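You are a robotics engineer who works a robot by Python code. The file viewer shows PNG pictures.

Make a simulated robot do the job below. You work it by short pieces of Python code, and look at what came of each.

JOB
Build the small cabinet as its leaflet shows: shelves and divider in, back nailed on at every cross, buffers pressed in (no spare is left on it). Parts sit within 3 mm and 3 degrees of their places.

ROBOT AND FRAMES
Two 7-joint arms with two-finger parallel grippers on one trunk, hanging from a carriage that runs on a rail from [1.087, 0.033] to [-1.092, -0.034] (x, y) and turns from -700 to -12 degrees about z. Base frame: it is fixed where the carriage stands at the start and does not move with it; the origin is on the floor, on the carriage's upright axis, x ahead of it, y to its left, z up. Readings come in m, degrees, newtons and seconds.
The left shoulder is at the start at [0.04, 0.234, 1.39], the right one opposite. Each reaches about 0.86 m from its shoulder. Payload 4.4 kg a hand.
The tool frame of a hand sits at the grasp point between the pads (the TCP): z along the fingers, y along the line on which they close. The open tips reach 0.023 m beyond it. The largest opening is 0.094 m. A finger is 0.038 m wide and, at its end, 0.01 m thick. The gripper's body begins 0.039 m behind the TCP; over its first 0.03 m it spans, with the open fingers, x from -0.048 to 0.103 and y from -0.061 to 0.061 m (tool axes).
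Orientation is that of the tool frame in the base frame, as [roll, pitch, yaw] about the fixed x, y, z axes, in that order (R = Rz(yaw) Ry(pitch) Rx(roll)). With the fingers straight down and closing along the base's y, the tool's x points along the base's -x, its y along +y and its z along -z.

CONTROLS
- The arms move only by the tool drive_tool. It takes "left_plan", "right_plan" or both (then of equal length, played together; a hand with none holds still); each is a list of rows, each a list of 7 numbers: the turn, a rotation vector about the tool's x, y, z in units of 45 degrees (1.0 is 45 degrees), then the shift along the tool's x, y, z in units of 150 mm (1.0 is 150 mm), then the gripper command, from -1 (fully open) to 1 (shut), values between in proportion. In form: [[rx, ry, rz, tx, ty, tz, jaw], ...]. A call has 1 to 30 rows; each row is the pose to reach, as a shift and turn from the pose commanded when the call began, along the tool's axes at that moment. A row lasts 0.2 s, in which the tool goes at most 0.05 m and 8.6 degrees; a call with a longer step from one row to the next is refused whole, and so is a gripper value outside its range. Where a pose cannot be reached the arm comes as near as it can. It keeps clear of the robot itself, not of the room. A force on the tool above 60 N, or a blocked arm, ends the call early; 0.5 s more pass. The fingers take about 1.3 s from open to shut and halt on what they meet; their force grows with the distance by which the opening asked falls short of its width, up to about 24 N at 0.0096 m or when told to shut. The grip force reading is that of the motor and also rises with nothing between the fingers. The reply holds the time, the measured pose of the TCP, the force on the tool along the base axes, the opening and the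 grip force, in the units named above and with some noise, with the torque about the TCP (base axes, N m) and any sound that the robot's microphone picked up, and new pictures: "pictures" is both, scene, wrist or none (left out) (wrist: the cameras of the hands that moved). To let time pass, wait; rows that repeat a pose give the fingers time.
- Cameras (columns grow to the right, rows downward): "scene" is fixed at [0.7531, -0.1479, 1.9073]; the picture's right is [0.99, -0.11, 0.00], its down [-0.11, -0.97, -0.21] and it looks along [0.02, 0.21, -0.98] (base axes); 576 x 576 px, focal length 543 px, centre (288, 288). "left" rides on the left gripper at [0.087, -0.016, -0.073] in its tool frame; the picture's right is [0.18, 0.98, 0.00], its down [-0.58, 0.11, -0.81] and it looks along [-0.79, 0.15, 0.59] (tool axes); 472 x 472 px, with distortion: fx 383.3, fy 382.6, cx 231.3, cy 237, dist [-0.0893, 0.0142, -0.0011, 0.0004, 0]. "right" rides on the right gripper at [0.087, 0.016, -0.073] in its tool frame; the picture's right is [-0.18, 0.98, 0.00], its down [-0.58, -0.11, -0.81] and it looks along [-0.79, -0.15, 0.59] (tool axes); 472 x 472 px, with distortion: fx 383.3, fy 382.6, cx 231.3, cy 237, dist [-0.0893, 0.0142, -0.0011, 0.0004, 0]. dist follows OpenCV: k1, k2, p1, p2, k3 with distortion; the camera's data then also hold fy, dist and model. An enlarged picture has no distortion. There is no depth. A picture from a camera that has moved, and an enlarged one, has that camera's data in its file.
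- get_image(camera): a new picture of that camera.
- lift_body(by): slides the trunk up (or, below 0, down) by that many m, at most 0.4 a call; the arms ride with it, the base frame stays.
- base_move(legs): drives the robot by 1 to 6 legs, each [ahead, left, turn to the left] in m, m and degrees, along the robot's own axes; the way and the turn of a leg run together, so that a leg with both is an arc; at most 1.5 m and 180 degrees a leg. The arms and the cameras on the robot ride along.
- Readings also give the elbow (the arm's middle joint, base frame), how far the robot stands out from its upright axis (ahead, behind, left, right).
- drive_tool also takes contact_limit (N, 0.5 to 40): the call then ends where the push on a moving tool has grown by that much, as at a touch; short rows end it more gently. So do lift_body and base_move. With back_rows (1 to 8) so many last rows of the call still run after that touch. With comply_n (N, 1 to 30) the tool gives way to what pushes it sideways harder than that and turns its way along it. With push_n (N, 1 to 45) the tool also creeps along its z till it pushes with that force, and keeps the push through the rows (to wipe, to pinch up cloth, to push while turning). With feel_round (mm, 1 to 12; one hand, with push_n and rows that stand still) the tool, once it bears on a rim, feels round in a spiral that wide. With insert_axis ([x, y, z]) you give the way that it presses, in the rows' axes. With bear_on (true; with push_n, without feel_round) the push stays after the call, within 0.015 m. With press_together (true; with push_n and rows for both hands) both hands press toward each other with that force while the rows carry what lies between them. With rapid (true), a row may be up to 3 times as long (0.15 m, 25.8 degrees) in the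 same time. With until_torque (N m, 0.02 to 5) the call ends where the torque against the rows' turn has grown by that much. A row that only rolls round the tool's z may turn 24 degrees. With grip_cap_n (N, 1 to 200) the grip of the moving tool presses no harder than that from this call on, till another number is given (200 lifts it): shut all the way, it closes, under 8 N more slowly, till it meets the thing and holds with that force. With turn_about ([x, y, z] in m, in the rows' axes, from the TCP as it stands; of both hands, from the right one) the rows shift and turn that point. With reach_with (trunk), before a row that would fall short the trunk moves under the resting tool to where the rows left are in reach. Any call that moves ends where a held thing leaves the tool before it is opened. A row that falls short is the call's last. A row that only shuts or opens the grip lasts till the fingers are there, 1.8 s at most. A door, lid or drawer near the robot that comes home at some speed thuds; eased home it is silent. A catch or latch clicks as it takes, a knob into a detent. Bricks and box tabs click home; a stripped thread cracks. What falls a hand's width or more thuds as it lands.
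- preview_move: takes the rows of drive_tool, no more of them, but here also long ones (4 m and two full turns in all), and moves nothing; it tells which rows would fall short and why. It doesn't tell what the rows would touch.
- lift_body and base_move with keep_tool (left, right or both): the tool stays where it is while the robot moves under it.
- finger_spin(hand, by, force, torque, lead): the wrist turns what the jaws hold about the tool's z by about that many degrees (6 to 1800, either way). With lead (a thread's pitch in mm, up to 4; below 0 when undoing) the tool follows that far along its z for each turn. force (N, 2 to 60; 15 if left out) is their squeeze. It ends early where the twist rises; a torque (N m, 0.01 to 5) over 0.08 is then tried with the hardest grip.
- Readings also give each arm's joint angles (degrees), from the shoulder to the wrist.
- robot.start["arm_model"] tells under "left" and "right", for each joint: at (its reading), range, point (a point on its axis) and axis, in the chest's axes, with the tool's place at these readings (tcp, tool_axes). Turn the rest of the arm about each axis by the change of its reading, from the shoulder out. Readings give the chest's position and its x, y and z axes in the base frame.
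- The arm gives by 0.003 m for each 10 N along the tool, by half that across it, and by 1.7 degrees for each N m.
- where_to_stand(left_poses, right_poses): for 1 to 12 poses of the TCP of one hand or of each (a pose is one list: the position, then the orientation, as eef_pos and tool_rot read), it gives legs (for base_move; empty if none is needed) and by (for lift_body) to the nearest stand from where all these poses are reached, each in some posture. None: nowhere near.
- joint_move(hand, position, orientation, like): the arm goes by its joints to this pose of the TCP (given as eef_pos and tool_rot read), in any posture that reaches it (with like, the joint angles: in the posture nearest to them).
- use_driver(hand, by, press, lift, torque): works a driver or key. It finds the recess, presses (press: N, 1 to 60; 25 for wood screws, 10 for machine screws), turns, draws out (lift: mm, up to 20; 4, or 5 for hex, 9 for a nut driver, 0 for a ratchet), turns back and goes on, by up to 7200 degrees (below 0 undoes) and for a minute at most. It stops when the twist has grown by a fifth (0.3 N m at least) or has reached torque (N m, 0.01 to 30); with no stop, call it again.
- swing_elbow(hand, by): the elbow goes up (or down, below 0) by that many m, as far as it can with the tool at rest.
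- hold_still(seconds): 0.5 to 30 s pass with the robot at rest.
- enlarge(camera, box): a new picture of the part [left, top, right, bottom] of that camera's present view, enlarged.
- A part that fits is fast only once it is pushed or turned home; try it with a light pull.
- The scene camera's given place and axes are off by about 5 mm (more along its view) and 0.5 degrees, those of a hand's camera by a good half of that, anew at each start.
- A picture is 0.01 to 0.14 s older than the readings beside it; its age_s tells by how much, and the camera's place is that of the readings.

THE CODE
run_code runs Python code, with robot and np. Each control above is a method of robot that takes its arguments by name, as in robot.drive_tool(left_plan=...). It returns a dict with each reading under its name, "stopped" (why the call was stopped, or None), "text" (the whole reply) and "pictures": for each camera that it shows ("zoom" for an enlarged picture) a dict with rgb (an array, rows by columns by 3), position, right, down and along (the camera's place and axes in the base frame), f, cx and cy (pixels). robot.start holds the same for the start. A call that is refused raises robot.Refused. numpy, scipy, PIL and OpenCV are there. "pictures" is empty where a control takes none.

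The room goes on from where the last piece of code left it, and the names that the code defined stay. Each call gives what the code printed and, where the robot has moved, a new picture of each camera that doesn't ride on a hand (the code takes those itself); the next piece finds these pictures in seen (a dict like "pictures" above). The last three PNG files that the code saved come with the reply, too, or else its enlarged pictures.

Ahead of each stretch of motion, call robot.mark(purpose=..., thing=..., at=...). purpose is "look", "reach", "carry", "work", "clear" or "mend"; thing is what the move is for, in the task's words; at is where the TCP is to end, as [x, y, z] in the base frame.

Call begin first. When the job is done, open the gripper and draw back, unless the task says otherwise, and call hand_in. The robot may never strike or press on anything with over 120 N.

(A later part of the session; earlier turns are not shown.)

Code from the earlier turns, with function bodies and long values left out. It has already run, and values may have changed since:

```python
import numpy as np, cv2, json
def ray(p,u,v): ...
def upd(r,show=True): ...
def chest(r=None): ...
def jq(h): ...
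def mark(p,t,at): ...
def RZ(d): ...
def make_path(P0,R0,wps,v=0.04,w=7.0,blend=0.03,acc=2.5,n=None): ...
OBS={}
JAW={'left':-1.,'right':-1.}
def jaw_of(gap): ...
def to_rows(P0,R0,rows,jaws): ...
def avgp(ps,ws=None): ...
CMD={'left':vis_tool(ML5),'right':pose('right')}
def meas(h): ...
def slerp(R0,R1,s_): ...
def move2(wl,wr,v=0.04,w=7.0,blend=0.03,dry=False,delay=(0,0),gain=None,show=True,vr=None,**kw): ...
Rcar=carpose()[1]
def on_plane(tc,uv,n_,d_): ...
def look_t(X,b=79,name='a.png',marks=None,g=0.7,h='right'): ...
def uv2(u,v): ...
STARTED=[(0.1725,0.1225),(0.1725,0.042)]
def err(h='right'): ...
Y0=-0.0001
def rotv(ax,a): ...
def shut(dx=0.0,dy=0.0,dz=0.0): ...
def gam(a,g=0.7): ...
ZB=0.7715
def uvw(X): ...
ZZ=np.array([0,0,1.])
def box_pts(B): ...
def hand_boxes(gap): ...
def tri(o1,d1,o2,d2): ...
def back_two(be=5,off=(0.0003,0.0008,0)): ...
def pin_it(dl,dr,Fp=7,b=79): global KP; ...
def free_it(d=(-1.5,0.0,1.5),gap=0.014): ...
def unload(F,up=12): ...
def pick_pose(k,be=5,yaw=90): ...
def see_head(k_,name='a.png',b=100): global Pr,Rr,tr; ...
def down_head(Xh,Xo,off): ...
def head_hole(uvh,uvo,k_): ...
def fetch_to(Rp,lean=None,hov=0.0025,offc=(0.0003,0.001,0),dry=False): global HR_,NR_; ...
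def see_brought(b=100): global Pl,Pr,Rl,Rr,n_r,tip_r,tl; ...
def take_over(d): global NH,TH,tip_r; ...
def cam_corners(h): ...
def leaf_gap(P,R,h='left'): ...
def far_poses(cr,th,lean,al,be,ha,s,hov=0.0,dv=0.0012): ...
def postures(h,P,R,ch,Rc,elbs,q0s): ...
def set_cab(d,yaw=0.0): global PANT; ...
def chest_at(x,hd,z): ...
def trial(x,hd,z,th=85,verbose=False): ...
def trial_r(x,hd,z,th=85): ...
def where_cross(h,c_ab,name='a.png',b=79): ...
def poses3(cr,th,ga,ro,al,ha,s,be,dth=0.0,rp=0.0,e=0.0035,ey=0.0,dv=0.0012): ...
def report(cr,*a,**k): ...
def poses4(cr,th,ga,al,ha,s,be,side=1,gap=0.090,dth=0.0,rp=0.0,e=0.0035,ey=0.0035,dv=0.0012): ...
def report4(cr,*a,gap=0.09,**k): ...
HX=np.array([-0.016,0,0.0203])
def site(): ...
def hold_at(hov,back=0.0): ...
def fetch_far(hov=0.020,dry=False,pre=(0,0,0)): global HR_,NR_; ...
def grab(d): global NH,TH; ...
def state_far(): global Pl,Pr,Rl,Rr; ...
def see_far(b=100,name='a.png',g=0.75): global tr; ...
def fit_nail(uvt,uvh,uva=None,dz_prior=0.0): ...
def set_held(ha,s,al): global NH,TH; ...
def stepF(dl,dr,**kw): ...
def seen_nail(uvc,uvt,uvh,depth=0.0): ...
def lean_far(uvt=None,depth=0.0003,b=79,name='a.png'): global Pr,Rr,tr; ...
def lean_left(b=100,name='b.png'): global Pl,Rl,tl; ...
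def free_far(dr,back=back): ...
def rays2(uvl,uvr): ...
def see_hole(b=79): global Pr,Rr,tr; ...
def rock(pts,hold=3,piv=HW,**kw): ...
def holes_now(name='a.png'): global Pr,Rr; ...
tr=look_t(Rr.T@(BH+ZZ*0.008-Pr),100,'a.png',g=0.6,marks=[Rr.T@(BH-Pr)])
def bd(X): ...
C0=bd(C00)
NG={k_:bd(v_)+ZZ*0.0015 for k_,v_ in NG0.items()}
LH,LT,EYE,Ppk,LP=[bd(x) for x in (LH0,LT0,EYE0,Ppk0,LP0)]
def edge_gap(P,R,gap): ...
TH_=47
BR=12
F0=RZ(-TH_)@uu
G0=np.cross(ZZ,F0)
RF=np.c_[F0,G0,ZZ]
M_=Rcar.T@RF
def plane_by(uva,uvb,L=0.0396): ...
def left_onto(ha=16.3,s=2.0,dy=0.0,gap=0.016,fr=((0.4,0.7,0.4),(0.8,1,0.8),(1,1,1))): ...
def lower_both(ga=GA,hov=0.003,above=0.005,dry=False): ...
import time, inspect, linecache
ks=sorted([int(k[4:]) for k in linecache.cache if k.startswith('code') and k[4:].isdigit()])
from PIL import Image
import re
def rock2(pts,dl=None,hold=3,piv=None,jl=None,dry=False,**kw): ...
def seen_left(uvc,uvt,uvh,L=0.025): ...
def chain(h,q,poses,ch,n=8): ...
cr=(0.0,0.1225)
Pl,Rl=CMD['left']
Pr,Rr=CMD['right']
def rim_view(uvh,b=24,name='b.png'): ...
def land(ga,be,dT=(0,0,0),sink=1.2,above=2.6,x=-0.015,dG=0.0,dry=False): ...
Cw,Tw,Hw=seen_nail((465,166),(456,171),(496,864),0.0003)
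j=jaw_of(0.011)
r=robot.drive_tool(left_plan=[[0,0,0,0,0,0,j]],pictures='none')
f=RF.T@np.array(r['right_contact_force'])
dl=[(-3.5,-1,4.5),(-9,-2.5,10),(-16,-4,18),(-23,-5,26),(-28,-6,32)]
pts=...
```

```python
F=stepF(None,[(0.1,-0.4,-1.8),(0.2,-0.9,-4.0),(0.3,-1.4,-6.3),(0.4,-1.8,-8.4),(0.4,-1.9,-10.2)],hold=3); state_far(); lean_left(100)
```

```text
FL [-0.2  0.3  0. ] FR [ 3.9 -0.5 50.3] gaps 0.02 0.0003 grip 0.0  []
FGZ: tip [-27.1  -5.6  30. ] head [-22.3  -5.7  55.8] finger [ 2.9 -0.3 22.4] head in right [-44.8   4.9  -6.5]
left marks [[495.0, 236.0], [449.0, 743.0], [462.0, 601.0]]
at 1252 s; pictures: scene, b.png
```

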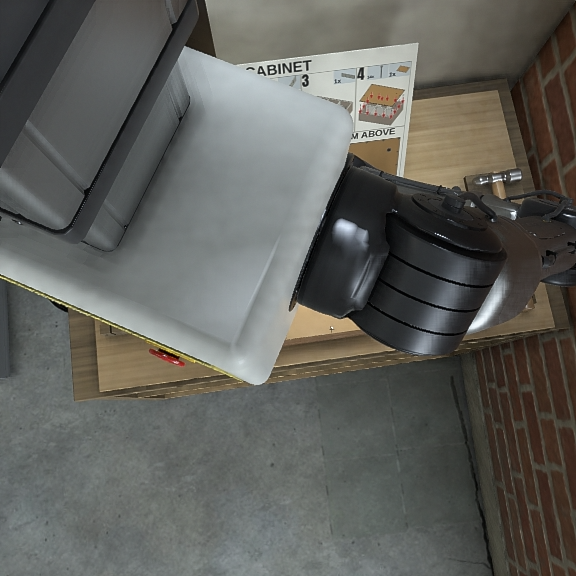

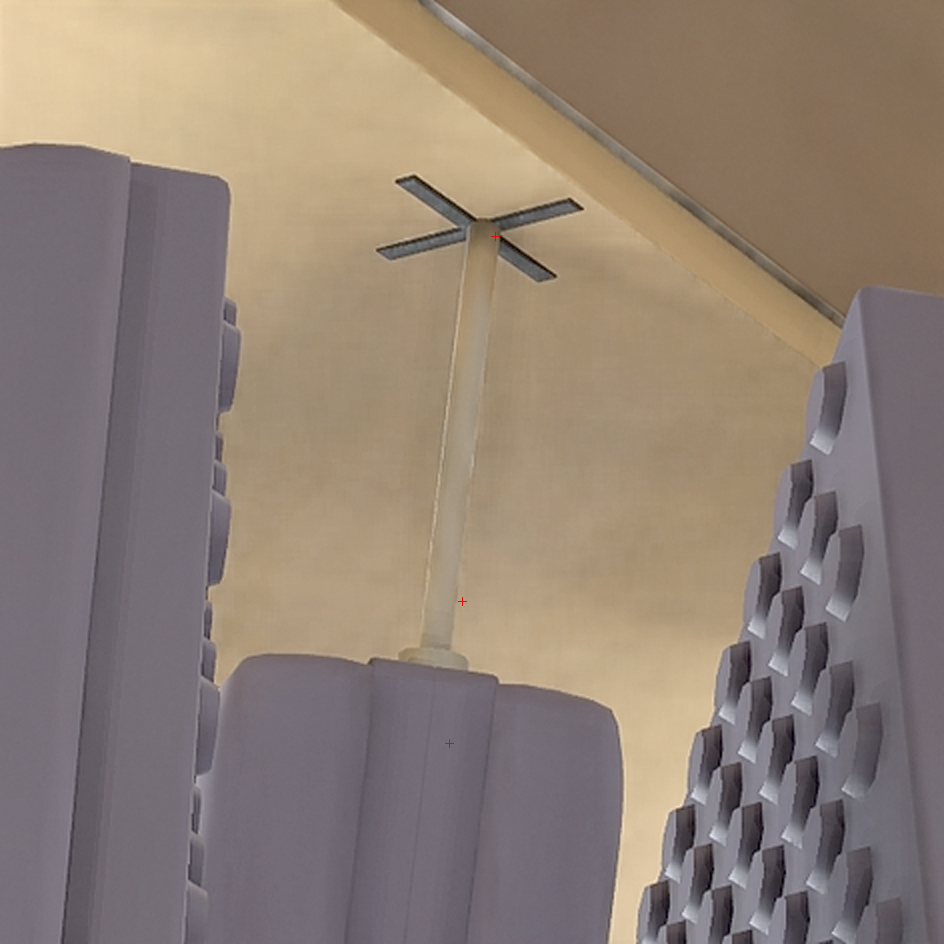

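```python
F=stepF(None,[(0,-0.1,-0.8),(0,-0.2,-1.6),(0,-0.3,-2.1)],hold=3); state_far(); lean_left(100)
```

```text
FL [ 0.3  0.1 -0. ] FR [ 2.3  0.7 40.5] gaps 0.02 0.0003 grip 0.1  []
FGZ: tip [-27.5  -5.   30.7] head [-22.7  -5.2  56.5] finger [ 2.4 -0.9 17.2] head in right [-45.3   3.8 -12.5]
left marks [[502.0, 234.0], [456.0, 739.0], [468.0, 598.0]]
at 1254 s; pictures: scene, b.png
```

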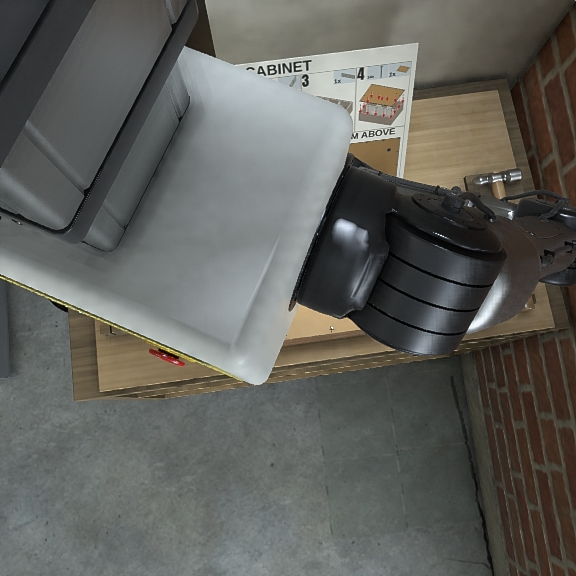

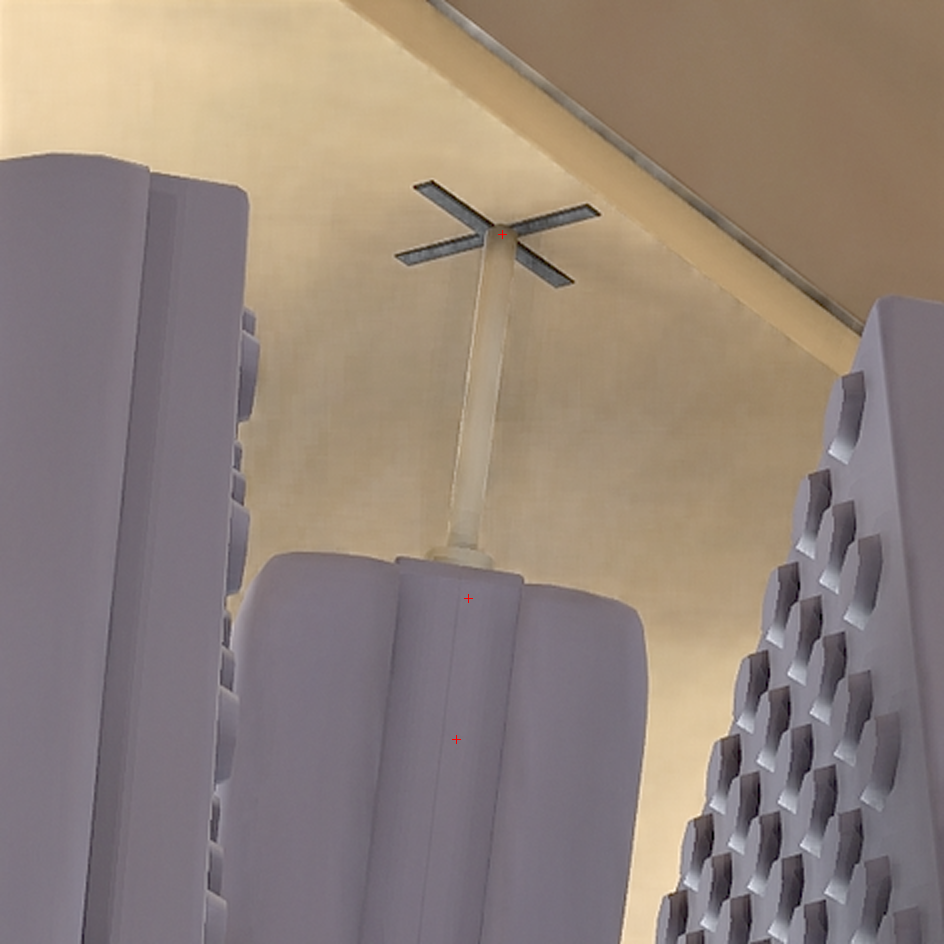

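```python
F=unload({h:M_@F[h] for h in F},12); STARTED.append(cr); lean_left(100)
print(list(OBS), {k_:(uvw(v_[0]).round(0).tolist(),(np.array(v_[2])*1000).round(0).tolist()) for k_,v_ in OBS.items()})
idx=[k_ for k_ in ks if re.search(r'\bLH\b',''.join(linecache.cache['code%d'%k_][2]))]; print(idx)
```

```text
FL [-0.2 -0.1  0.2] FR [ 1.1  0.1 14.8] gaps 0.02 0.0003  []
FL [0.2 0.8 0.8] FR [ 0.1 -0.2  0.1] gaps 0.02 0.0003  []
left marks [[498.0, 236.0], [452.0, 738.0], [465.0, 598.0]]
['wall', 'brick', 'bench', 'leaflet', 'carcass', 'nails'] {'wall': ([-350.0, 927.0, 1200.0], [3000.0, 500.0, 1500.0]), 'brick': ([1034.0, -75.0, 1200.0], [500.0, 3000.0, 1500.0]), 'bench': ([-6.0, 116.0, 386.0], [520.0, 300.0, 386.0]), 'leaflet': ([1.0, 262.0, 930.0], [212.0, 152.0, 4.0]), 'carcass': ([-0.0, 0.0, 830.0], [181.0, 131.0, 56.0]), 'nails': ([0.0, 0.0, 880.0], [175.0, 125.0, 32.0])}
[272, 493, 790]
at 1256 s; pictures: scene, b.png
```

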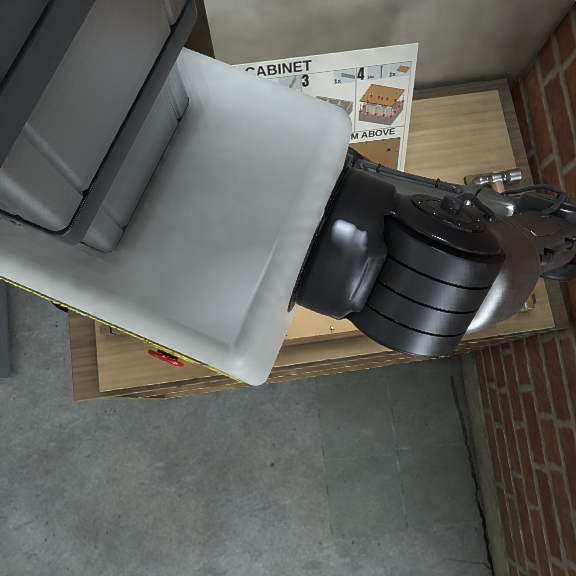

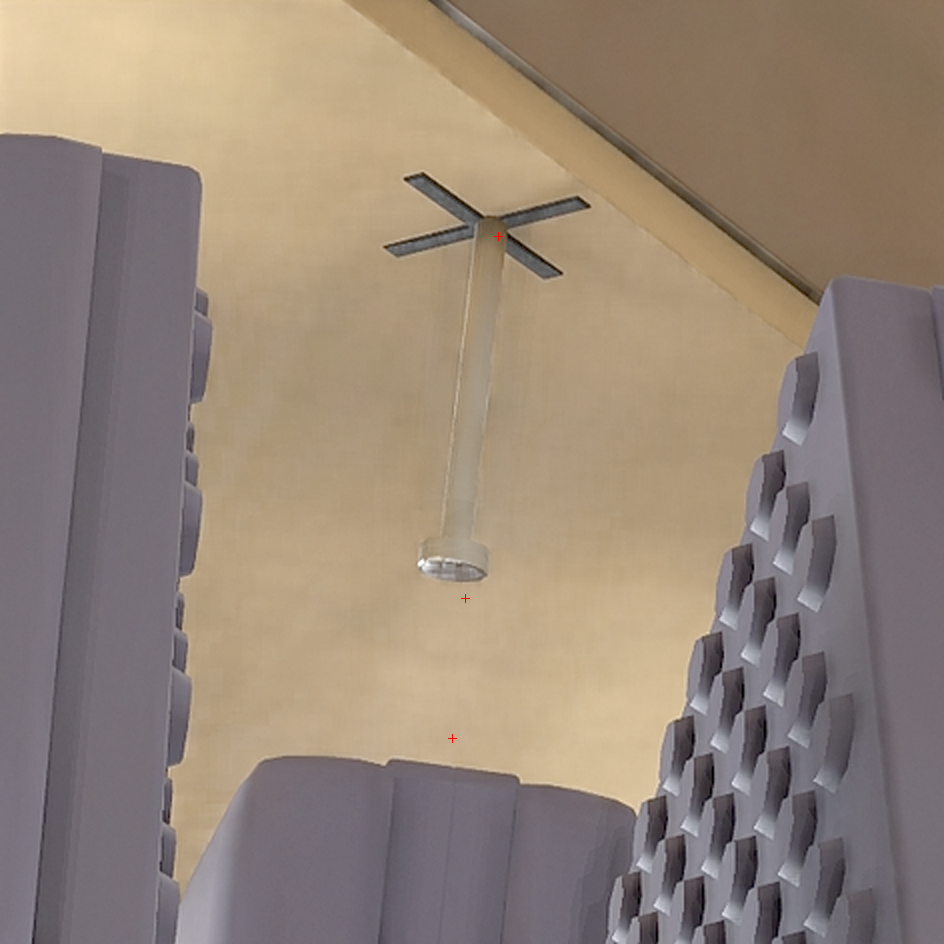

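```python
def UV(u,v,z): return np.r_[(C0+Rcar@np.array([u,v,0])*0.001)[:2],z*0.001]
print(uvw(UV(210,-65,773)))
def clear_of(P,R,gap,obs,B=None):
    X=P+(box_pts(hand_boxes(gap)) if B is None else B)@R.T; Q=(X-np.r_[C0[:2],0])@Rcar*1000; out={}
    for nm,(a,b) in obs.items():
        e=np.maximum(np.array(a)-Q,Q-np.array(b)); d=np.where((e>0).any(1),np.linalg.norm(np.maximum(e,0),axis=1),e.max(1)); out[nm]=round(float(d.min()),1)
    return out
OB={'car':((-180,-130,700),(180,130,885.1)),'blk':((232,-136,700),(344,-24,786)),'n10':((244,-68,700),(248,-64,803)),'n00':((244,-40,700),(248,-36,803)),
    'c2':((170.5,-44,700),(174.5,-40,910)),'c3':((170.5,-124.5,700),(174.5,-120.5,907))}
Bp=box_pts(hand_boxes(0.009)); n0=(LT-LH); n0[2]=0; n0/=np.linalg.norm(n0); res=[]
for cam in (-1,1):
  for dl in (-25,-15,-8,0,8,15,25):
    n=RZ(dl)@n0
    for th in range(10,70,5):
      for ro in (-6,0,6):
        t=np.radians(th); z=-n*np.sin(t)-ZZ*np.cos(t); x=cam*(n*np.cos(t)-ZZ*np.sin(t)); R=np.c_[x,np.cross(z,x),z]; R=rotv(n,ro)@R
        for a in (4,8,12,16,20):
            X=LH+n0*a*0.001; X[2]=ZB+0.0003; P=X-R@[cam*0.019,0,0.023]; o=clear_of(P,R,0.009,OB,Bp)
            low=((P+Bp[Bp[:,2]<-0.02]@R.T)[:,2].min()-ZB)*1000
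            res.append((cam,dl,th,ro,a,o,low))
for name,keys in (('now',list(OB)),('later',['car','blk','n00'])):
    rs=sorted(res,key=lambda r:-min(min(r[5][k_] for k_ in keys),r[6]))
    print(name)
    for r in rs[:8]: print(r)
    print(' straight only')
    for r in [r for r in rs if abs(r[1])<=8 and r[3]==0][:5]: print(r)
```

```text
[210. -65. 773.]
now
(-1, 25, 50, 6, 4, {'car': 0.8, 'blk': 0.7, 'n10': 0.3, 'n00': 22.0, 'c2': 14.3, 'c3': 17.1}, np.float64(15.197562334062887))
(-1, 25, 40, -6, 4, {'car': -0.7, 'blk': 0.5, 'n10': 1.0, 'n00': 13.0, 'c2': 8.6, 'c3': 14.5}, np.float64(26.475071337476397))
(-1, 25, 45, -6, 4, {'car': 1.6, 'blk': -0.8, 'n10': -0.5, 'n00': 13.2, 'c2': 4.9, 'c3': 19.4}, np.float64(20.92194930129121))
(-1, 15, 40, -6, 4, {'car': -0.9, 'blk': -0.3, 'n10': -0.6, 'n00': 16.1, 'c2': 8.8, 'c3': 11.4}, np.float64(26.475071337476397))
(-1, 15, 45, -6, 4, {'car': 2.2, 'blk': -1.0, 'n10': 0.9, 'n00': 16.8, 'c2': 5.9, 'c3': 12.4}, np.float64(20.92194930129121))
(-1, 15, 50, 0, 4, {'car': 2.2, 'blk': -1.0, 'n10': -0.4, 'n00': 22.3, 'c2': 13.4, 'c3': 10.6}, np.float64(17.171498506996063))
(-1, 25, 45, 0, 4, {'car': 0.2, 'blk': 1.1, 'n10': -1.0, 'n00': 17.5, 'c2': 4.6, 'c3': 15.1}, np.float64(22.92741699796941))
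(-1, 25, 50, 0, 4, {'car': 2.3, 'blk': -0.2, 'n10': -1.1, 'n00': 18.0, 'c2': 13.8, 'c3': 21.4}, np.float64(17.171498506996063))
 straight only
(-1, 8, 50, 0, 4, {'car': -1.7, 'blk': -1.5, 'n10': 1.5, 'n00': 25.2, 'c2': 12.6, 'c3': 3.8}, np.float64(17.171498506996063))
(-1, 8, 45, 0, 12, {'car': -1.7, 'blk': -2.8, 'n10': 5.6, 'n00': 26.3, 'c2': 6.7, 'c3': 3.8}, np.float64(22.92741699796941))
(-1, 8, 55, 0, 4, {'car': 2.9, 'blk': -3.2, 'n10': 2.1, 'n00': 25.2, 'c2': 21.8, 'c3': 8.7}, np.float64(11.28717772509502))
(-1, 8, 50, 0, 8, {'car': 0.6, 'blk': -3.7, 'n10': 3.7, 'n00': 25.8, 'c2': 15.8, 'c3': 6.1}, np.float64(17.171498506996063))
(-1, 8, 50, 0, 12, {'car': 2.9, 'blk': -3.7, 'n10': 7.0, 'n00': 26.3, 'c2': 19.3, 'c3': 9.2}, np.float64(17.171498506996063))
later
(-1, 25, 50, 6, 4, {'car': 0.8, 'blk': 0.7, 'n10': 0.3, 'n00': 22.0, 'c2': 14.3, 'c3': 17.1}, np.float64(15.197562334062887))
(-1, 25, 45, 0, 4, {'car': 0.2, 'blk': 1.1, 'n10': -1.0, 'n00': 17.5, 'c2': 4.6, 'c3': 15.1}, np.float64(22.92741699796941))
(-1, 25, 50, 0, 4, {'car': 2.3, 'blk': -0.2, 'n10': -1.1, 'n00': 18.0, 'c2': 13.8, 'c3': 21.4}, np.float64(17.171498506996063))
(-1, 25, 40, -6, 4, {'car': -0.7, 'blk': 0.5, 'n10': 1.0, 'n00': 13.0, 'c2': 8.6, 'c3': 14.5}, np.float64(26.475071337476397))
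(-1, 25, 45, -6, 4, {'car': 1.6, 'blk': -0.8, 'n10': -0.5, 'n00': 13.2, 'c2': 4.9, 'c3': 19.4}, np.float64(20.92194930129121))
(-1, 15, 40, -6, 4, {'car': -0.9, 'blk': -0.3, 'n10': -0.6, 'n00': 16.1, 'c2': 8.8, 'c3': 11.4}, np.float64(26.475071337476397))
(-1, 25, 40, -6, 8, {'car': 1.6, 'blk': -0.9, 'n10': -1.6, 'n00': 15.1, 'c2': 5.0, 'c3': 15.8}, np.float64(26.475071337476397))
(-1, 15, 45, -6, 4, {'car': 2.2, 'blk': -1.0, 'n10': 0.9, 'n00': 16.8, 'c2': 5.9, 'c3': 12.4}, np.float64(20.92194930129121))
 straight only
(-1, 8, 50, 0, 4, {'car': -1.7, 'blk': -1.5, 'n10': 1.5, 'n00': 25.2, 'c2': 12.6, 'c3': 3.8}, np.float64(17.171498506996063))
(-1, 8, 45, 0, 12, {'car': -1.7, 'blk': -2.8, 'n10': 5.6, 'n00': 26.3, 'c2': 6.7, 'c3': 3.8}, np.float64(22.92741699796941))
(-1, 8, 55, 0, 4, {'car': 2.9, 'blk': -3.2, 'n10': 2.1, 'n00': 25.2, 'c2': 21.8, 'c3': 8.7}, np.float64(11.28717772509502))
(-1, 8, 50, 0, 8, {'car': 0.6, 'blk': -3.7, 'n10': 3.7, 'n00': 25.8, 'c2': 15.8, 'c3': 6.1}, np.float64(17.171498506996063))
(-1, 8, 50, 0, 12, {'car': 2.9, 'blk': -3.7, 'n10': 7.0, 'n00': 26.3, 'c2': 19.3, 'c3': 9.2}, np.float64(17.171498506996063))
at 1256 s; pictures: none, as the robot has not moved
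```

```python
def hb2(gap):
    g=gap/2
    B=[((-0.019,g,0.005),(0.019,g+0.0105,0.023)),((-0.019,-g-0.0105,0.005),(0.019,-g,0.023)),((-0.019,g,-0.015),(0.019,g+0.013,0.005)),((-0.019,-g-0.013,-0.015),(0.019,-g,0.005)),((-0.019,-g-0.02,-0.039),(0.019,g+0.02,-0.015)),
       ((-0.03,-0.061,-0.069),(0.03,0.061,-0.039)),((-0.049,-0.018,-0.095),(-0.03,0.018,-0.039)),((0.03,-0.02,-0.1),(0.105,0.04,-0.047)),((-0.035,-0.045,-0.15),(0.035,0.045,-0.069))]
    return [(np.array(a),np.array(b)) for a,b in B]
def clear2(P,R,gap,obs):
    """exact-ish: obstacle surface points against the hand's boxes"""
    out={}
    for nm,X in obs.items():
        Q=(X-P)@R; best=(9,0)
        for i,(a,b) in enumerate(hb2(gap)):
            e=np.maximum(a-Q,Q-b); d=np.where((e>0).any(1),np.linalg.norm(np.maximum(e,0),axis=1),e.max(1)).min()
            if d<best[0]: best=(d,i)
        out[nm]=(round(float(best[0])*1000,1),best[1])
    return out
def pts_box(a,b,s=2.0):
    G=np.stack(np.meshgrid(*[np.linspace(a[i],b[i],max(2,int((b[i]-a[i])/s)+1)) for i in range(3)],indexing='ij'),-1).reshape(-1,3); return np.array([UV(*g) for g in G])
OP={'car':np.vstack([pts_box((180,-130,790),(180.01,20,885),3),pts_box((150,-130,885),(180,20,885.01),4)]),'blk':np.vstack([pts_box((232,-136,786),(232.01,-24,786.01),1),pts_box((232,-136,786),(330,-24,786.01),6)]),
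    'n10':pts_box((244.3,-67.8,790),(247.9,-64.2,803)),'n00':pts_box((244.5,-39.8,790),(248.1,-36.2,803)),'c2':pts_box((170.7,-43.8,886),(174.3,-40.2,910)),'c3':pts_box((170.7,-124.3,886),(174.3,-120.7,907))}
res=[]
for dl in (15,20,25,30,35,40,45,55):
    n=RZ(dl)@n0
    for th in (36,39,42,45,48,51):
        t=np.radians(th); z=-n*np.sin(t)-ZZ*np.cos(t); x=-(n*np.cos(t)-ZZ*np.sin(t)); R=np.c_[x,np.cross(z,x),z]
        for a in (1,4,7):
            X=LH+n0*a*0.001; X[2]=ZB+0.0002; P=X-R@[-0.019,0,0.023]; o=clear2(P,R,0.009,OP); res.append((dl,th,a,o))
for name,keys in (('now',list(OP)),('later',['car','blk','n00'])):
    print(name)
    for dl in (15,20,25,30,35,40,45,55):
        rs=sorted([r for r in res if r[0]==dl],key=lambda r:-min(r[3][k_][0] for k_ in keys)); print(rs[0]); 
        rs=[r for r in rs if r[2]==4]; print('   ',rs[0])
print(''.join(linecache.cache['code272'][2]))
```

```text
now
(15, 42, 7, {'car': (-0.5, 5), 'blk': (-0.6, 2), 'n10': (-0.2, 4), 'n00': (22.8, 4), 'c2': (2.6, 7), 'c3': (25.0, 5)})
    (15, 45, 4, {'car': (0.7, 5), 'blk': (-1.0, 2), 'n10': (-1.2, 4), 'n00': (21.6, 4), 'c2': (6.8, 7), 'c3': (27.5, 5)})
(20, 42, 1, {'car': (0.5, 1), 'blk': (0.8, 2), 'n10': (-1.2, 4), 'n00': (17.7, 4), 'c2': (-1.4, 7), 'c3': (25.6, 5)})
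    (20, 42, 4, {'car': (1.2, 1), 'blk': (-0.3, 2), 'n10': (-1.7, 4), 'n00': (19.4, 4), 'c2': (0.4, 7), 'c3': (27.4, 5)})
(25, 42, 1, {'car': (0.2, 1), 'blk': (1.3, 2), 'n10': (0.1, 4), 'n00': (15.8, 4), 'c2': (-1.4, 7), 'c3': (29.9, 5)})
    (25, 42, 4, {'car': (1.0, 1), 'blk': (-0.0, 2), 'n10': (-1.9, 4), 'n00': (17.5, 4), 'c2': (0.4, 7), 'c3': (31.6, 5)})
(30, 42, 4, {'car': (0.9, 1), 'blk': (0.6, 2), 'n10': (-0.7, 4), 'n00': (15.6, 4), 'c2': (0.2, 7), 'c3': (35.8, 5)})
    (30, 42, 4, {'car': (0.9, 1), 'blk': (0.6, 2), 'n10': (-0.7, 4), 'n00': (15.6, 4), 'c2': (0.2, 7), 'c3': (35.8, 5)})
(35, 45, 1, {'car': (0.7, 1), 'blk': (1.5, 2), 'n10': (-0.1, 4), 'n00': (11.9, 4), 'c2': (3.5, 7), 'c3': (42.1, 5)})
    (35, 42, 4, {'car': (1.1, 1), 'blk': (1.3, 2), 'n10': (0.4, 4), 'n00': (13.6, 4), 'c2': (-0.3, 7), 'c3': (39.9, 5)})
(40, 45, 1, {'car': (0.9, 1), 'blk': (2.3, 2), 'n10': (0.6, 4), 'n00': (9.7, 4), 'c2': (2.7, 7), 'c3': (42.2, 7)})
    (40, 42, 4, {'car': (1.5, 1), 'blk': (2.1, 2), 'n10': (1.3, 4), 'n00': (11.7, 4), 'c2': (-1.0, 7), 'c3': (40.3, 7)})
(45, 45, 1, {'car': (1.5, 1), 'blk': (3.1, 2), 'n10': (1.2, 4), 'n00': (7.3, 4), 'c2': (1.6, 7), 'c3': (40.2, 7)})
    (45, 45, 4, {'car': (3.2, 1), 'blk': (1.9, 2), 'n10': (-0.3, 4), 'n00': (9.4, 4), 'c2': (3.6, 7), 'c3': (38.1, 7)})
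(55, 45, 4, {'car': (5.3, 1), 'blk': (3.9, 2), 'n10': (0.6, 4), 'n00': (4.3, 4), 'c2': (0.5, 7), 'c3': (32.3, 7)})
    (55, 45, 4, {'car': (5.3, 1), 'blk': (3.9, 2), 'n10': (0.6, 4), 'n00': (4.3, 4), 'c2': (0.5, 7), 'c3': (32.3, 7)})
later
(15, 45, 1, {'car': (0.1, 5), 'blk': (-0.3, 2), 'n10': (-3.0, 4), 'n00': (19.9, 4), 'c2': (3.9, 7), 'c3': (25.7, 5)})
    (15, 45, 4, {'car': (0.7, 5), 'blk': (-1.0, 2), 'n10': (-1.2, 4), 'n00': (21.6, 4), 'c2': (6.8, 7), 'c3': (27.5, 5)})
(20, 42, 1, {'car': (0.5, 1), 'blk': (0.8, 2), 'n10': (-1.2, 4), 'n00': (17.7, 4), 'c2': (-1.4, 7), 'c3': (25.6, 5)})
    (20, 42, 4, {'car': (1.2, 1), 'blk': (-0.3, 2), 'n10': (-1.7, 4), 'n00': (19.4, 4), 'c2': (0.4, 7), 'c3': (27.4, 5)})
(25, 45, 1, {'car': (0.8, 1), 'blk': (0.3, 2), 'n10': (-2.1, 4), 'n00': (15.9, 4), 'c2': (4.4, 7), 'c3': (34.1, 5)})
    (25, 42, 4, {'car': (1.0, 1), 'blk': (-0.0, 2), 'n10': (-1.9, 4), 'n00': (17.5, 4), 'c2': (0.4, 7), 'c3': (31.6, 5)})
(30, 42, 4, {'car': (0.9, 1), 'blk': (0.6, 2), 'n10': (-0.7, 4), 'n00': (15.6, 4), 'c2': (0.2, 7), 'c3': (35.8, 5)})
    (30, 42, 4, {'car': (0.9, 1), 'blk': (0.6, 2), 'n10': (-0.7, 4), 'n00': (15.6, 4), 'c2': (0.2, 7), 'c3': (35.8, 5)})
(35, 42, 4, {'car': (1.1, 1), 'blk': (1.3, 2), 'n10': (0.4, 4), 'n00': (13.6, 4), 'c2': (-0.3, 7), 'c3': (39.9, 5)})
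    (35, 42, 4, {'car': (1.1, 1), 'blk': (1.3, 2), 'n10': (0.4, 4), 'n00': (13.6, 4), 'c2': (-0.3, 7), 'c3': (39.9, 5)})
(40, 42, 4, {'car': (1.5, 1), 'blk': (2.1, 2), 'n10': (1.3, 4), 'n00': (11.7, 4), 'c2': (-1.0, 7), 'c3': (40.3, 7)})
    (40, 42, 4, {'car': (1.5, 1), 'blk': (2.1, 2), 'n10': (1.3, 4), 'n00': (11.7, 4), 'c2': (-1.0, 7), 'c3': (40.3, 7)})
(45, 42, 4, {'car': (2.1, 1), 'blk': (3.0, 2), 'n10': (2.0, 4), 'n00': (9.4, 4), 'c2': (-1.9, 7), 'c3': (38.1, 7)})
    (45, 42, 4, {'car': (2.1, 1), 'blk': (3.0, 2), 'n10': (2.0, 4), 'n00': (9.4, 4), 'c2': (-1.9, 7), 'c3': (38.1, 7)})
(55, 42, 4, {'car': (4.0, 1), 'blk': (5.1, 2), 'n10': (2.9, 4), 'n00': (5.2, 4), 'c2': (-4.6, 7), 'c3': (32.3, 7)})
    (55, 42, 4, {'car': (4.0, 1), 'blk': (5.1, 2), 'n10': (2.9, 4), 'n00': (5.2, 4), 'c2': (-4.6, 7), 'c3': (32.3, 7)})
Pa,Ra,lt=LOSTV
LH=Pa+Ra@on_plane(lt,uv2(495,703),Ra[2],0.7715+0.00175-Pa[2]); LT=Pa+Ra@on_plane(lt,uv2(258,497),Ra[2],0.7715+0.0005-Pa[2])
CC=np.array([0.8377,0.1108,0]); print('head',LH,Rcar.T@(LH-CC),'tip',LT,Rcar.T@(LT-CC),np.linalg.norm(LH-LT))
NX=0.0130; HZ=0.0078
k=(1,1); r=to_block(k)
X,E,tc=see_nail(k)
at 1256 s; pictures: none, as the robot has not moved
```

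```python
k=(1,0)
OP2={k_:v_ for k_,v_ in OP.items() if k_ not in('n10','blk')}; OP2['car']=np.vstack([OP['car'],pts_box((150,-130,790),(180,-129.99,885),4)])
for yaw in (43,52,60,75,90):
    Pk,Rk_=pick_pose(k,BR,yaw); o=[clear2(Pk+ZZ*z,Rk_,0.018,OP2) for z in np.arange(0,0.15,0.01)]
    print(yaw,{k_:min(x[k_] for x in o) for k_ in OP2}); chain('right',jq('right'),[CMD['right'],(Pk+ZZ*0.14,Rk_),(Pk,Rk_)],chest())
seq=[]
for k_ in ks:
    s_=''.join(linecache.cache['code%d'%k_][2]); m=re.findall(r'\bk=\((\d),(\d)\)',s_)
    if m and k_<290: seq.append((k_,m))
print(seq)
```

```text
43 {'car': (20.6, 5), 'n00': (14.3, 1), 'c2': (49.2, 6), 'c3': (29.8, 5)}
right 8 rows q [  43.   74. -110.  107.   49.  -26.  -20.] elb [ 1.209 -0.163  1.389] err 0.0 0.0 margin 31.0 j 4 {}
right 8 rows q [  35.   55. -114.   78.   52.  -11.  -20.] elb [ 1.176 -0.092  1.288] err 0.0 0.0 margin 33.0 j 3 {'carcass': (0.028, 'body'), 'nails': (0.034, 'body')}
52 {'car': (27.5, 5), 'n00': (11.3, 1), 'c2': (51.1, 6), 'c3': (34.0, 5)}
right 8 rows q [  47.   73. -113.  106.   54.  -26.  -32.] elb [ 1.212 -0.155  1.391] err 0.0 0.0 margin 31.0 j 4 {}
right 8 rows q [  39.   53. -120.   77.   63.   -9.  -36.] elb [ 1.179 -0.076  1.291] err 0.0 0.0 margin 27.0 j 3 {'carcass': (0.034, 'body'), 'nails': (0.04, 'body')}
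60 {'car': (34.4, 5), 'n00': (9.0, 1), 'c2': (53.4, 6), 'c3': (40.2, 5)}
right 8 rows q [  51.   73. -117.  106.   59.  -27.  -43.] elb [ 1.214 -0.147  1.392] err 0.0 0.0 margin 30.0 j 3 {}
right 8 rows q [  42.   52. -124.   76.   73.   -9.  -52.] elb [ 1.181 -0.063  1.293] err 0.0 0.0 margin 23.0 j 3 {'carcass': (0.04, 'body'), 'nails': (0.046, 'body')}
75 {'car': (42.2, 6), 'n00': (6.5, 1), 'c2': (55.2, 6), 'c3': (54.7, 5)}
right 8 rows q [  56.   71. -122.  105.   65.  -29.  -61.] elb [ 1.218 -0.131  1.394] err 0.0 0.0 margin 25.0 j 3 {}
right 8 rows q [  43.   51. -125.   75.   87.  -12.  -78.] elb [ 1.181 -0.053  1.293] err 0.0 0.0 margin 22.0 j 3 {'carcass': (0.044, 'box'), 'nails': (0.049, 'box')}
90 {'car': (46.2, 6), 'n00': (6.7, 1), 'c2': (52.0, 6), 'c3': (63.5, 6)}
right 8 rows q [  60.   69. -126.  104.   69.  -31.  -77.] elb [ 1.221 -0.114  1.395] err 0.0 0.0 margin 21.0 j 3 {}
right 8 rows q [  45.   50. -126.   74.   90.  -16.  -95.] elb [ 1.18  -0.043  1.292] err 0.0 0.0 margin 20.0 j 3 {'carcass': (0.044, 'box'), 'nails': (0.049, 'box')}
[(191, [('0', '1')]), (212, [('0', '2')]), (261, [('0', '3')]), (272, [('1', '1')])]
at 1256 s; pictures: none, as the robot has not moved
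```

```python
cr=(-0.09,0.1225); k=(1,0); Pk,Rk_=pick_pose(k,BR,90-TH_); Pw,Rw=hold_at(0.024,0.010); print(np.round(leaf_gap(Pw,Rw),4))
for h in CMD: CMD[h]=avgp(list(meas(h)))
Pl,Rl=CMD['left']; Pr,Rr=CMD['right']
wl=[(Pw,Rw,jaw_of(0.016))]
wr=[(np.r_[Pr[:2]+[0.004,-0.003],0.966],Rr,JAW['right']),(np.r_[Pk[:2]+[0.008,-0.004],0.962],Rk_,jaw_of(0.018)),(Pk+ZZ*0.06+[0.004,0,0],Rk_),(Pk+ZZ*0.014,Rk_)]
rows=make_path(*CMD['right'],wr,0.04,5,0.02); print([(round(min((x[0]+x[1]@[s_*0.019,0,0.023])[2] for s_ in (1,-1))*1000),)+tuple(uvw(x[0])[:2].round(0).tolist()) for x in rows])
o=[clear2(x[0],x[1],0.018,OP2) for x in rows]; g={k_:min(x[k_] for x in o) for k_ in OP2}; print(g)
if min(v_[0] for v_ in g.values())>12:
    mark('reach','nail',Pk)
    r=move2(wl+[wl[-1]],wr+[wr[-1]],v=0.012,vr=0.04,w=5,blend=0.02,gain=0,show=False,pictures='none'); print(r['stopped'],r['right_joint angles'],r['left_contact_force'],(err('left')*1000).round(1))
    see_head(k)
    Image.fromarray(gam(robot.get_image(camera='right')['pictures']['right']['rgb'],0.7)).resize((944,944),Image.BICUBIC).save('b.png')
```

```text
[0.0048 0.0394 0.0544]
[(919, 13.0, 110.0), (936, 20.0, 105.0), (941, 46.0, 84.0), (940, 76.0, 62.0), (939, 106.0, 39.0), (938, 136.0, 16.0), (938, 166.0, -7.0), (937, 196.0, -30.0), (936, 226.0, -53.0), (935, 256.0, -76.0), (912, 266.0, -84.0), (875, 265.0, -82.0), (837, 262.0, -81.0), (814, 260.0, -81.0), (807, 260.0, -81.0)]
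{'car': (20.6, 5), 'n00': (18.5, 1), 'c2': (30.4, 0), 'c3': (30.2, 5)}
None [34.7, 56.9, -111.8, 80.9, 51.5, -13.2, -20.7] [-0.6, 0.6, -0.3] [-2.2 -0.1  0. ]
head in tool [-22.4   2.5  34.3] expected [-15.    0.5  32.8] dia 6.76 err [ 1.7 -0.6  1.1]
at 1260 s; pictures: scene, a.png, b.png
```

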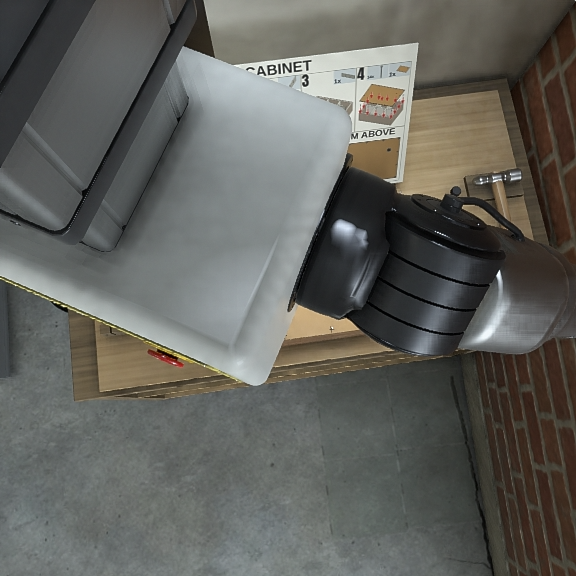

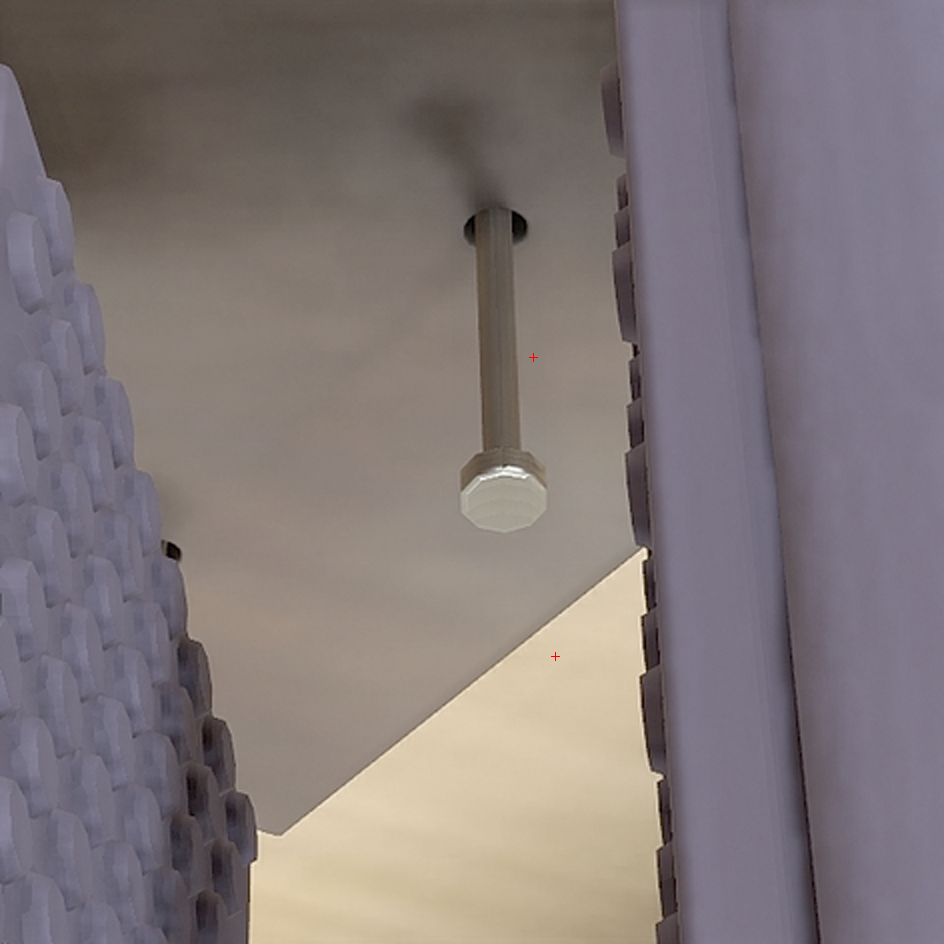

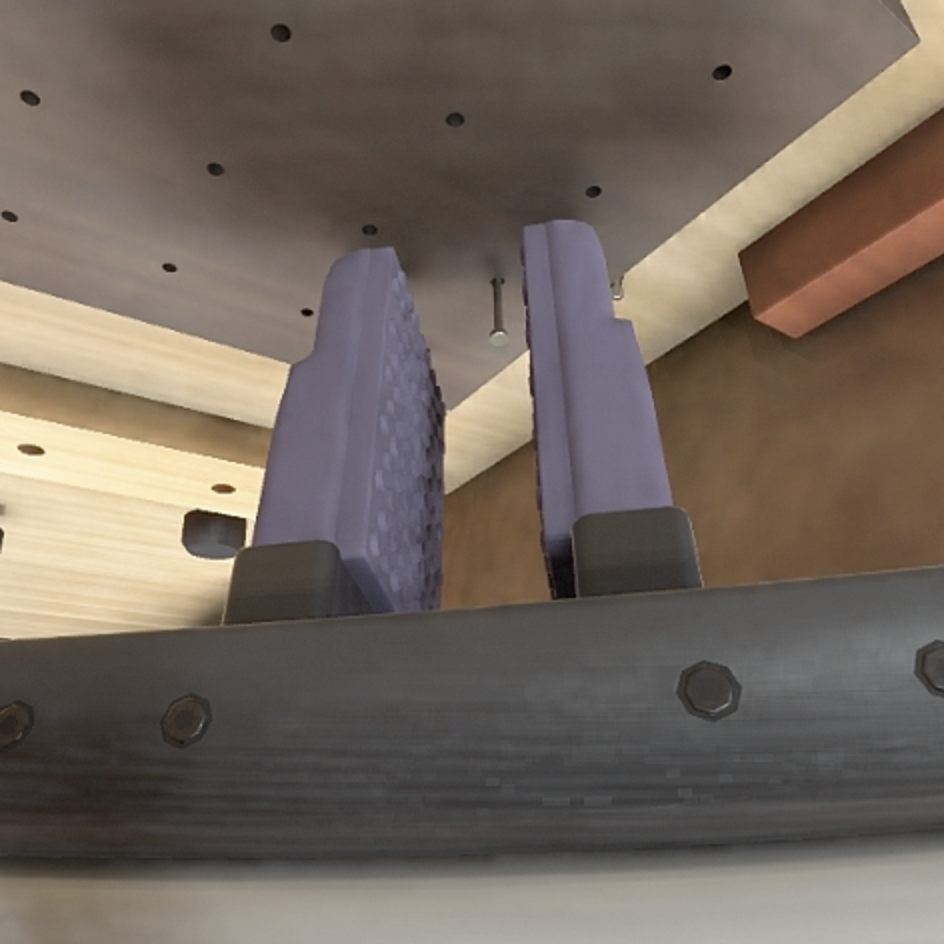

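```python
zb=0.7862; NG[k][2]=zb+0.0165
Xh,Xo,off=head_hole((504,504),(496,229),k); print((RF.T@off*1000).round(1))
o,d=ray(tr,*uv2(504,504)); d=Rr@d/np.linalg.norm(d); print('view',np.degrees(np.arcsin(-d[2])))
# block height from the hole grid in the wide picture
tw=robot.get_image(camera='right')['pictures']['right']
print([k_ for k_ in tw if k_!='rgb'])
t2=look_t(Xh,24,'a.png',g=0.6,marks=[Xh])
Xc=on_plane(tr,uv2(281,835),Rr[2],zb-Pr[2]); print('block corner',uvw(Pr+Rr@Xc),'hole',uvw(Pr+Rr@Xo))
t3=look_t(Rr.T@(LH-Pr),60,'b.png',g=0.7,marks=[Rr.T@(LH-Pr),Rr.T@(LT-Pr)])
```

```text
head [-11.3   2.   32.1] hole [-12.2   1.9  49.3] head off the hole [ 3. -3.  0.]
[4.3 0.  0. ]
view 34.61476377345137
['position', 'right', 'down', 'along', 'f', 'cx', 'cy', 'fy', 'dist', 'model', 'age_s']
block corner [225.6 -19.2 786.2] hole [244.7 -66.6 786. ]
at 1260 s; pictures: a.png, b.png
```

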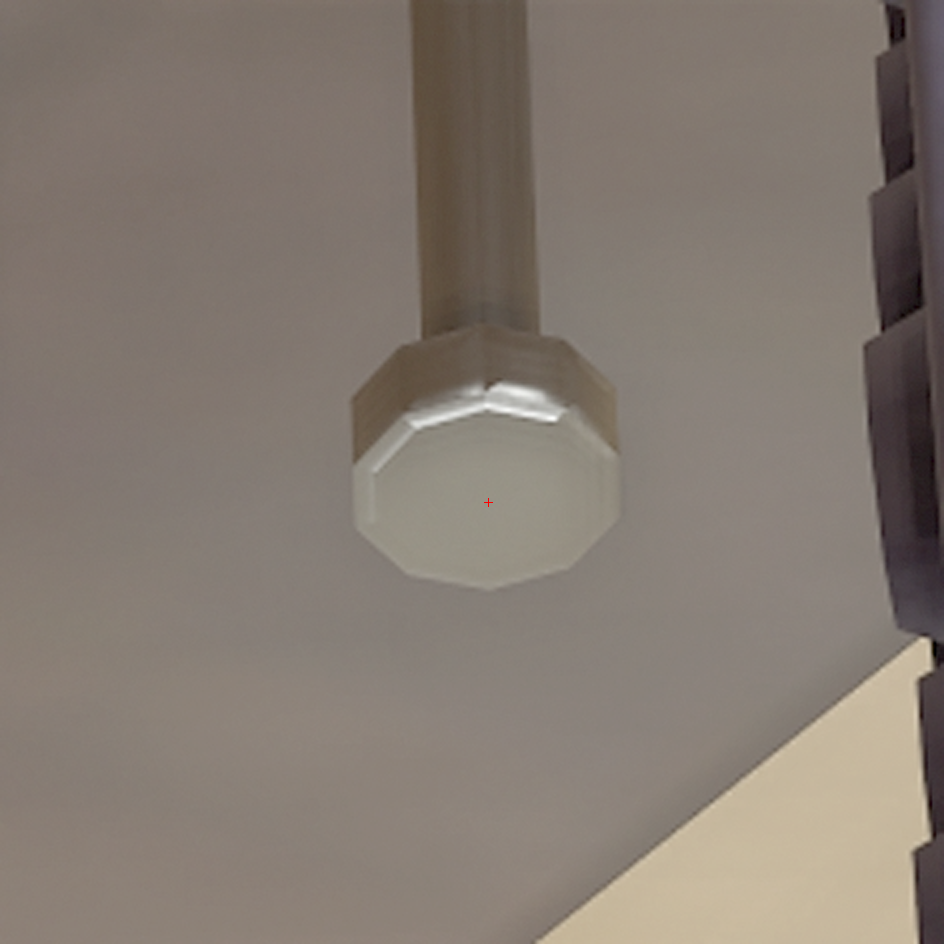

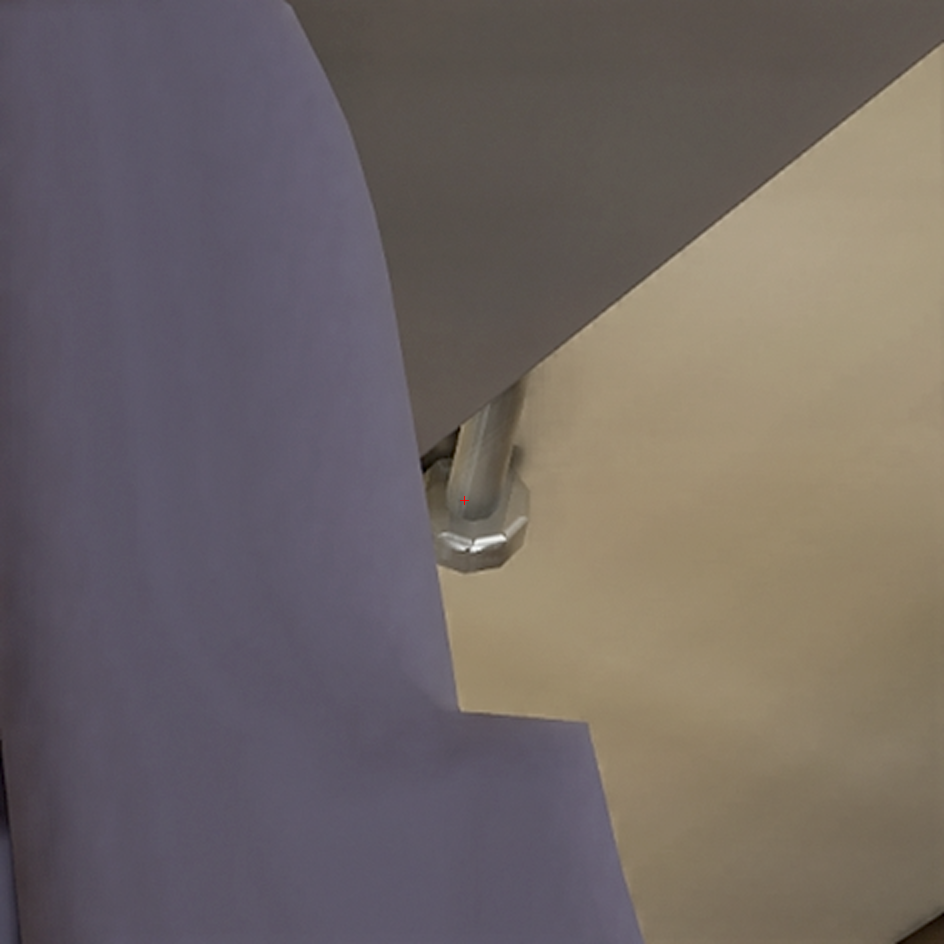

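```python
Hw=Pr+Rr@Xh; R2=rotv(G0,3.0)@Rr; P2=Hw-R2@(HX+[0,Y0,0]); Pc,Rc=CMD['right']; E=Rc@err(); d=P2-Pr+E*0.5; Re=R2@Rr.T@Rc
print((RF.T@d*1000).round(1))
rows=[(Pc+np.r_[d[:2]*a,d[2]*b],slerp(Rc,Re,a)) for a,b in zip((0.7,1,1,1),(0.3,0.75,1,1))]
mark('reach','nail',P2); r=robot.drive_tool(right_plan=to_rows(Pc,Rc,rows,[JAW['right']]*len(rows)),pictures='none'); upd(r,False); CMD['right']=rows[-1]; print(r['right_contact_force'])
Pr,Rr=avgp(list(meas('right'))); tr=look_t(Rr.T@(Hw-ZZ*0.004-Pr),79,'a.png',g=0.6,marks=[Rr.T@(Hw-Pr)]); print((Rr.T@(Hw-Pr)*1000).round(1),(err()*1000).round(1))
```

```text
[  3.8  -1.8 -14.2]
[-0.9, -0.6, -0.2]
[-16.1  -0.1  21. ] [ 1.1 -0.3 -0.1]
at 1261 s; pictures: scene, a.png
```

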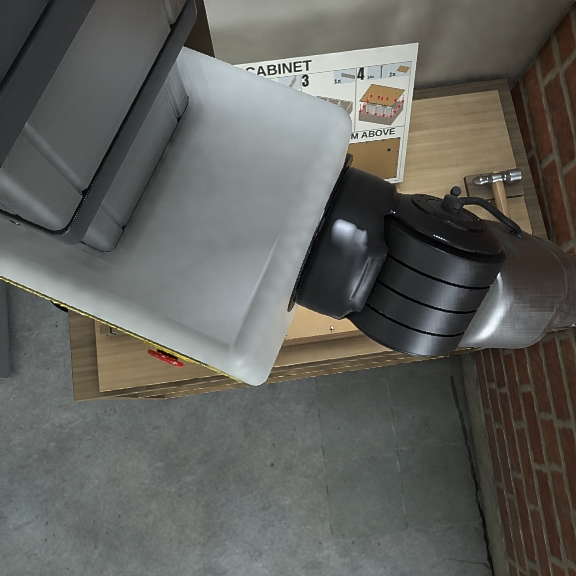

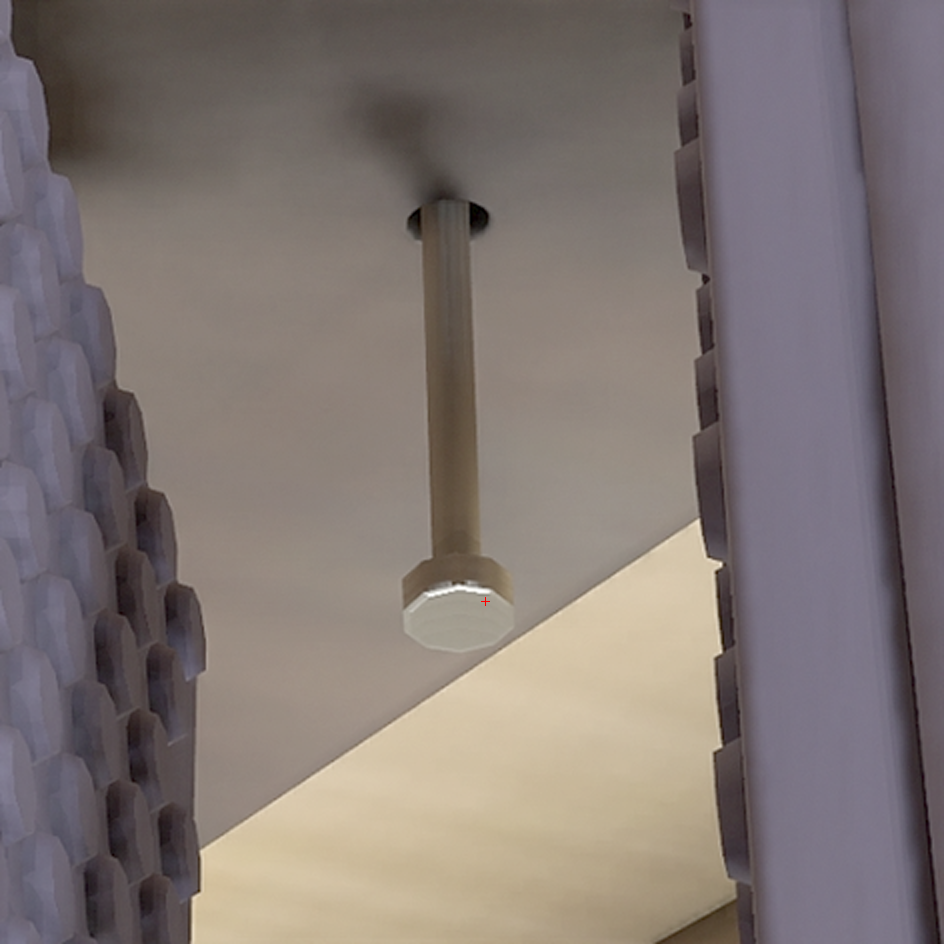

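```python
for dz in (0.0155,0.016,0.0165):
    NG[k][2]=zb+dz; Xh=on_plane(tr,uv2(459,621),Rr[2],NG[k][2]-Pr[2]); Xo=on_plane(tr,uv2(448,221),Rr[2],zb-Pr[2]); off=Rr@(Xh-Xo); off[2]=0
    print((Xh*1000).round(1),(RF.T@off*1000).round(1),'size',round(112.5/2*((Xh-tr['position'])@tr['along'])/tr['f']*1000,3),'hole',uvw(Pr+Rr@Xo))
print(tr['f'],np.degrees(np.arcsin(-Rr[:,2]@F0)))
```

```text
[-18.8  -1.2  22.7] [2.3 0.2 0. ] size 3.443 hole [244.7 -65.1 786.2]
[-18.   -1.1  22. ] [3.3 0.1 0. ] size 3.415 hole [244.7 -65.1 786.2]
[-17.2  -1.   21.3] [ 4.3 -0.1  0. ] size 3.387 hole [244.7 -65.1 786.2]
2273.6 14.999461669493012
at 1261 s; pictures: none, as the robot has not moved
```

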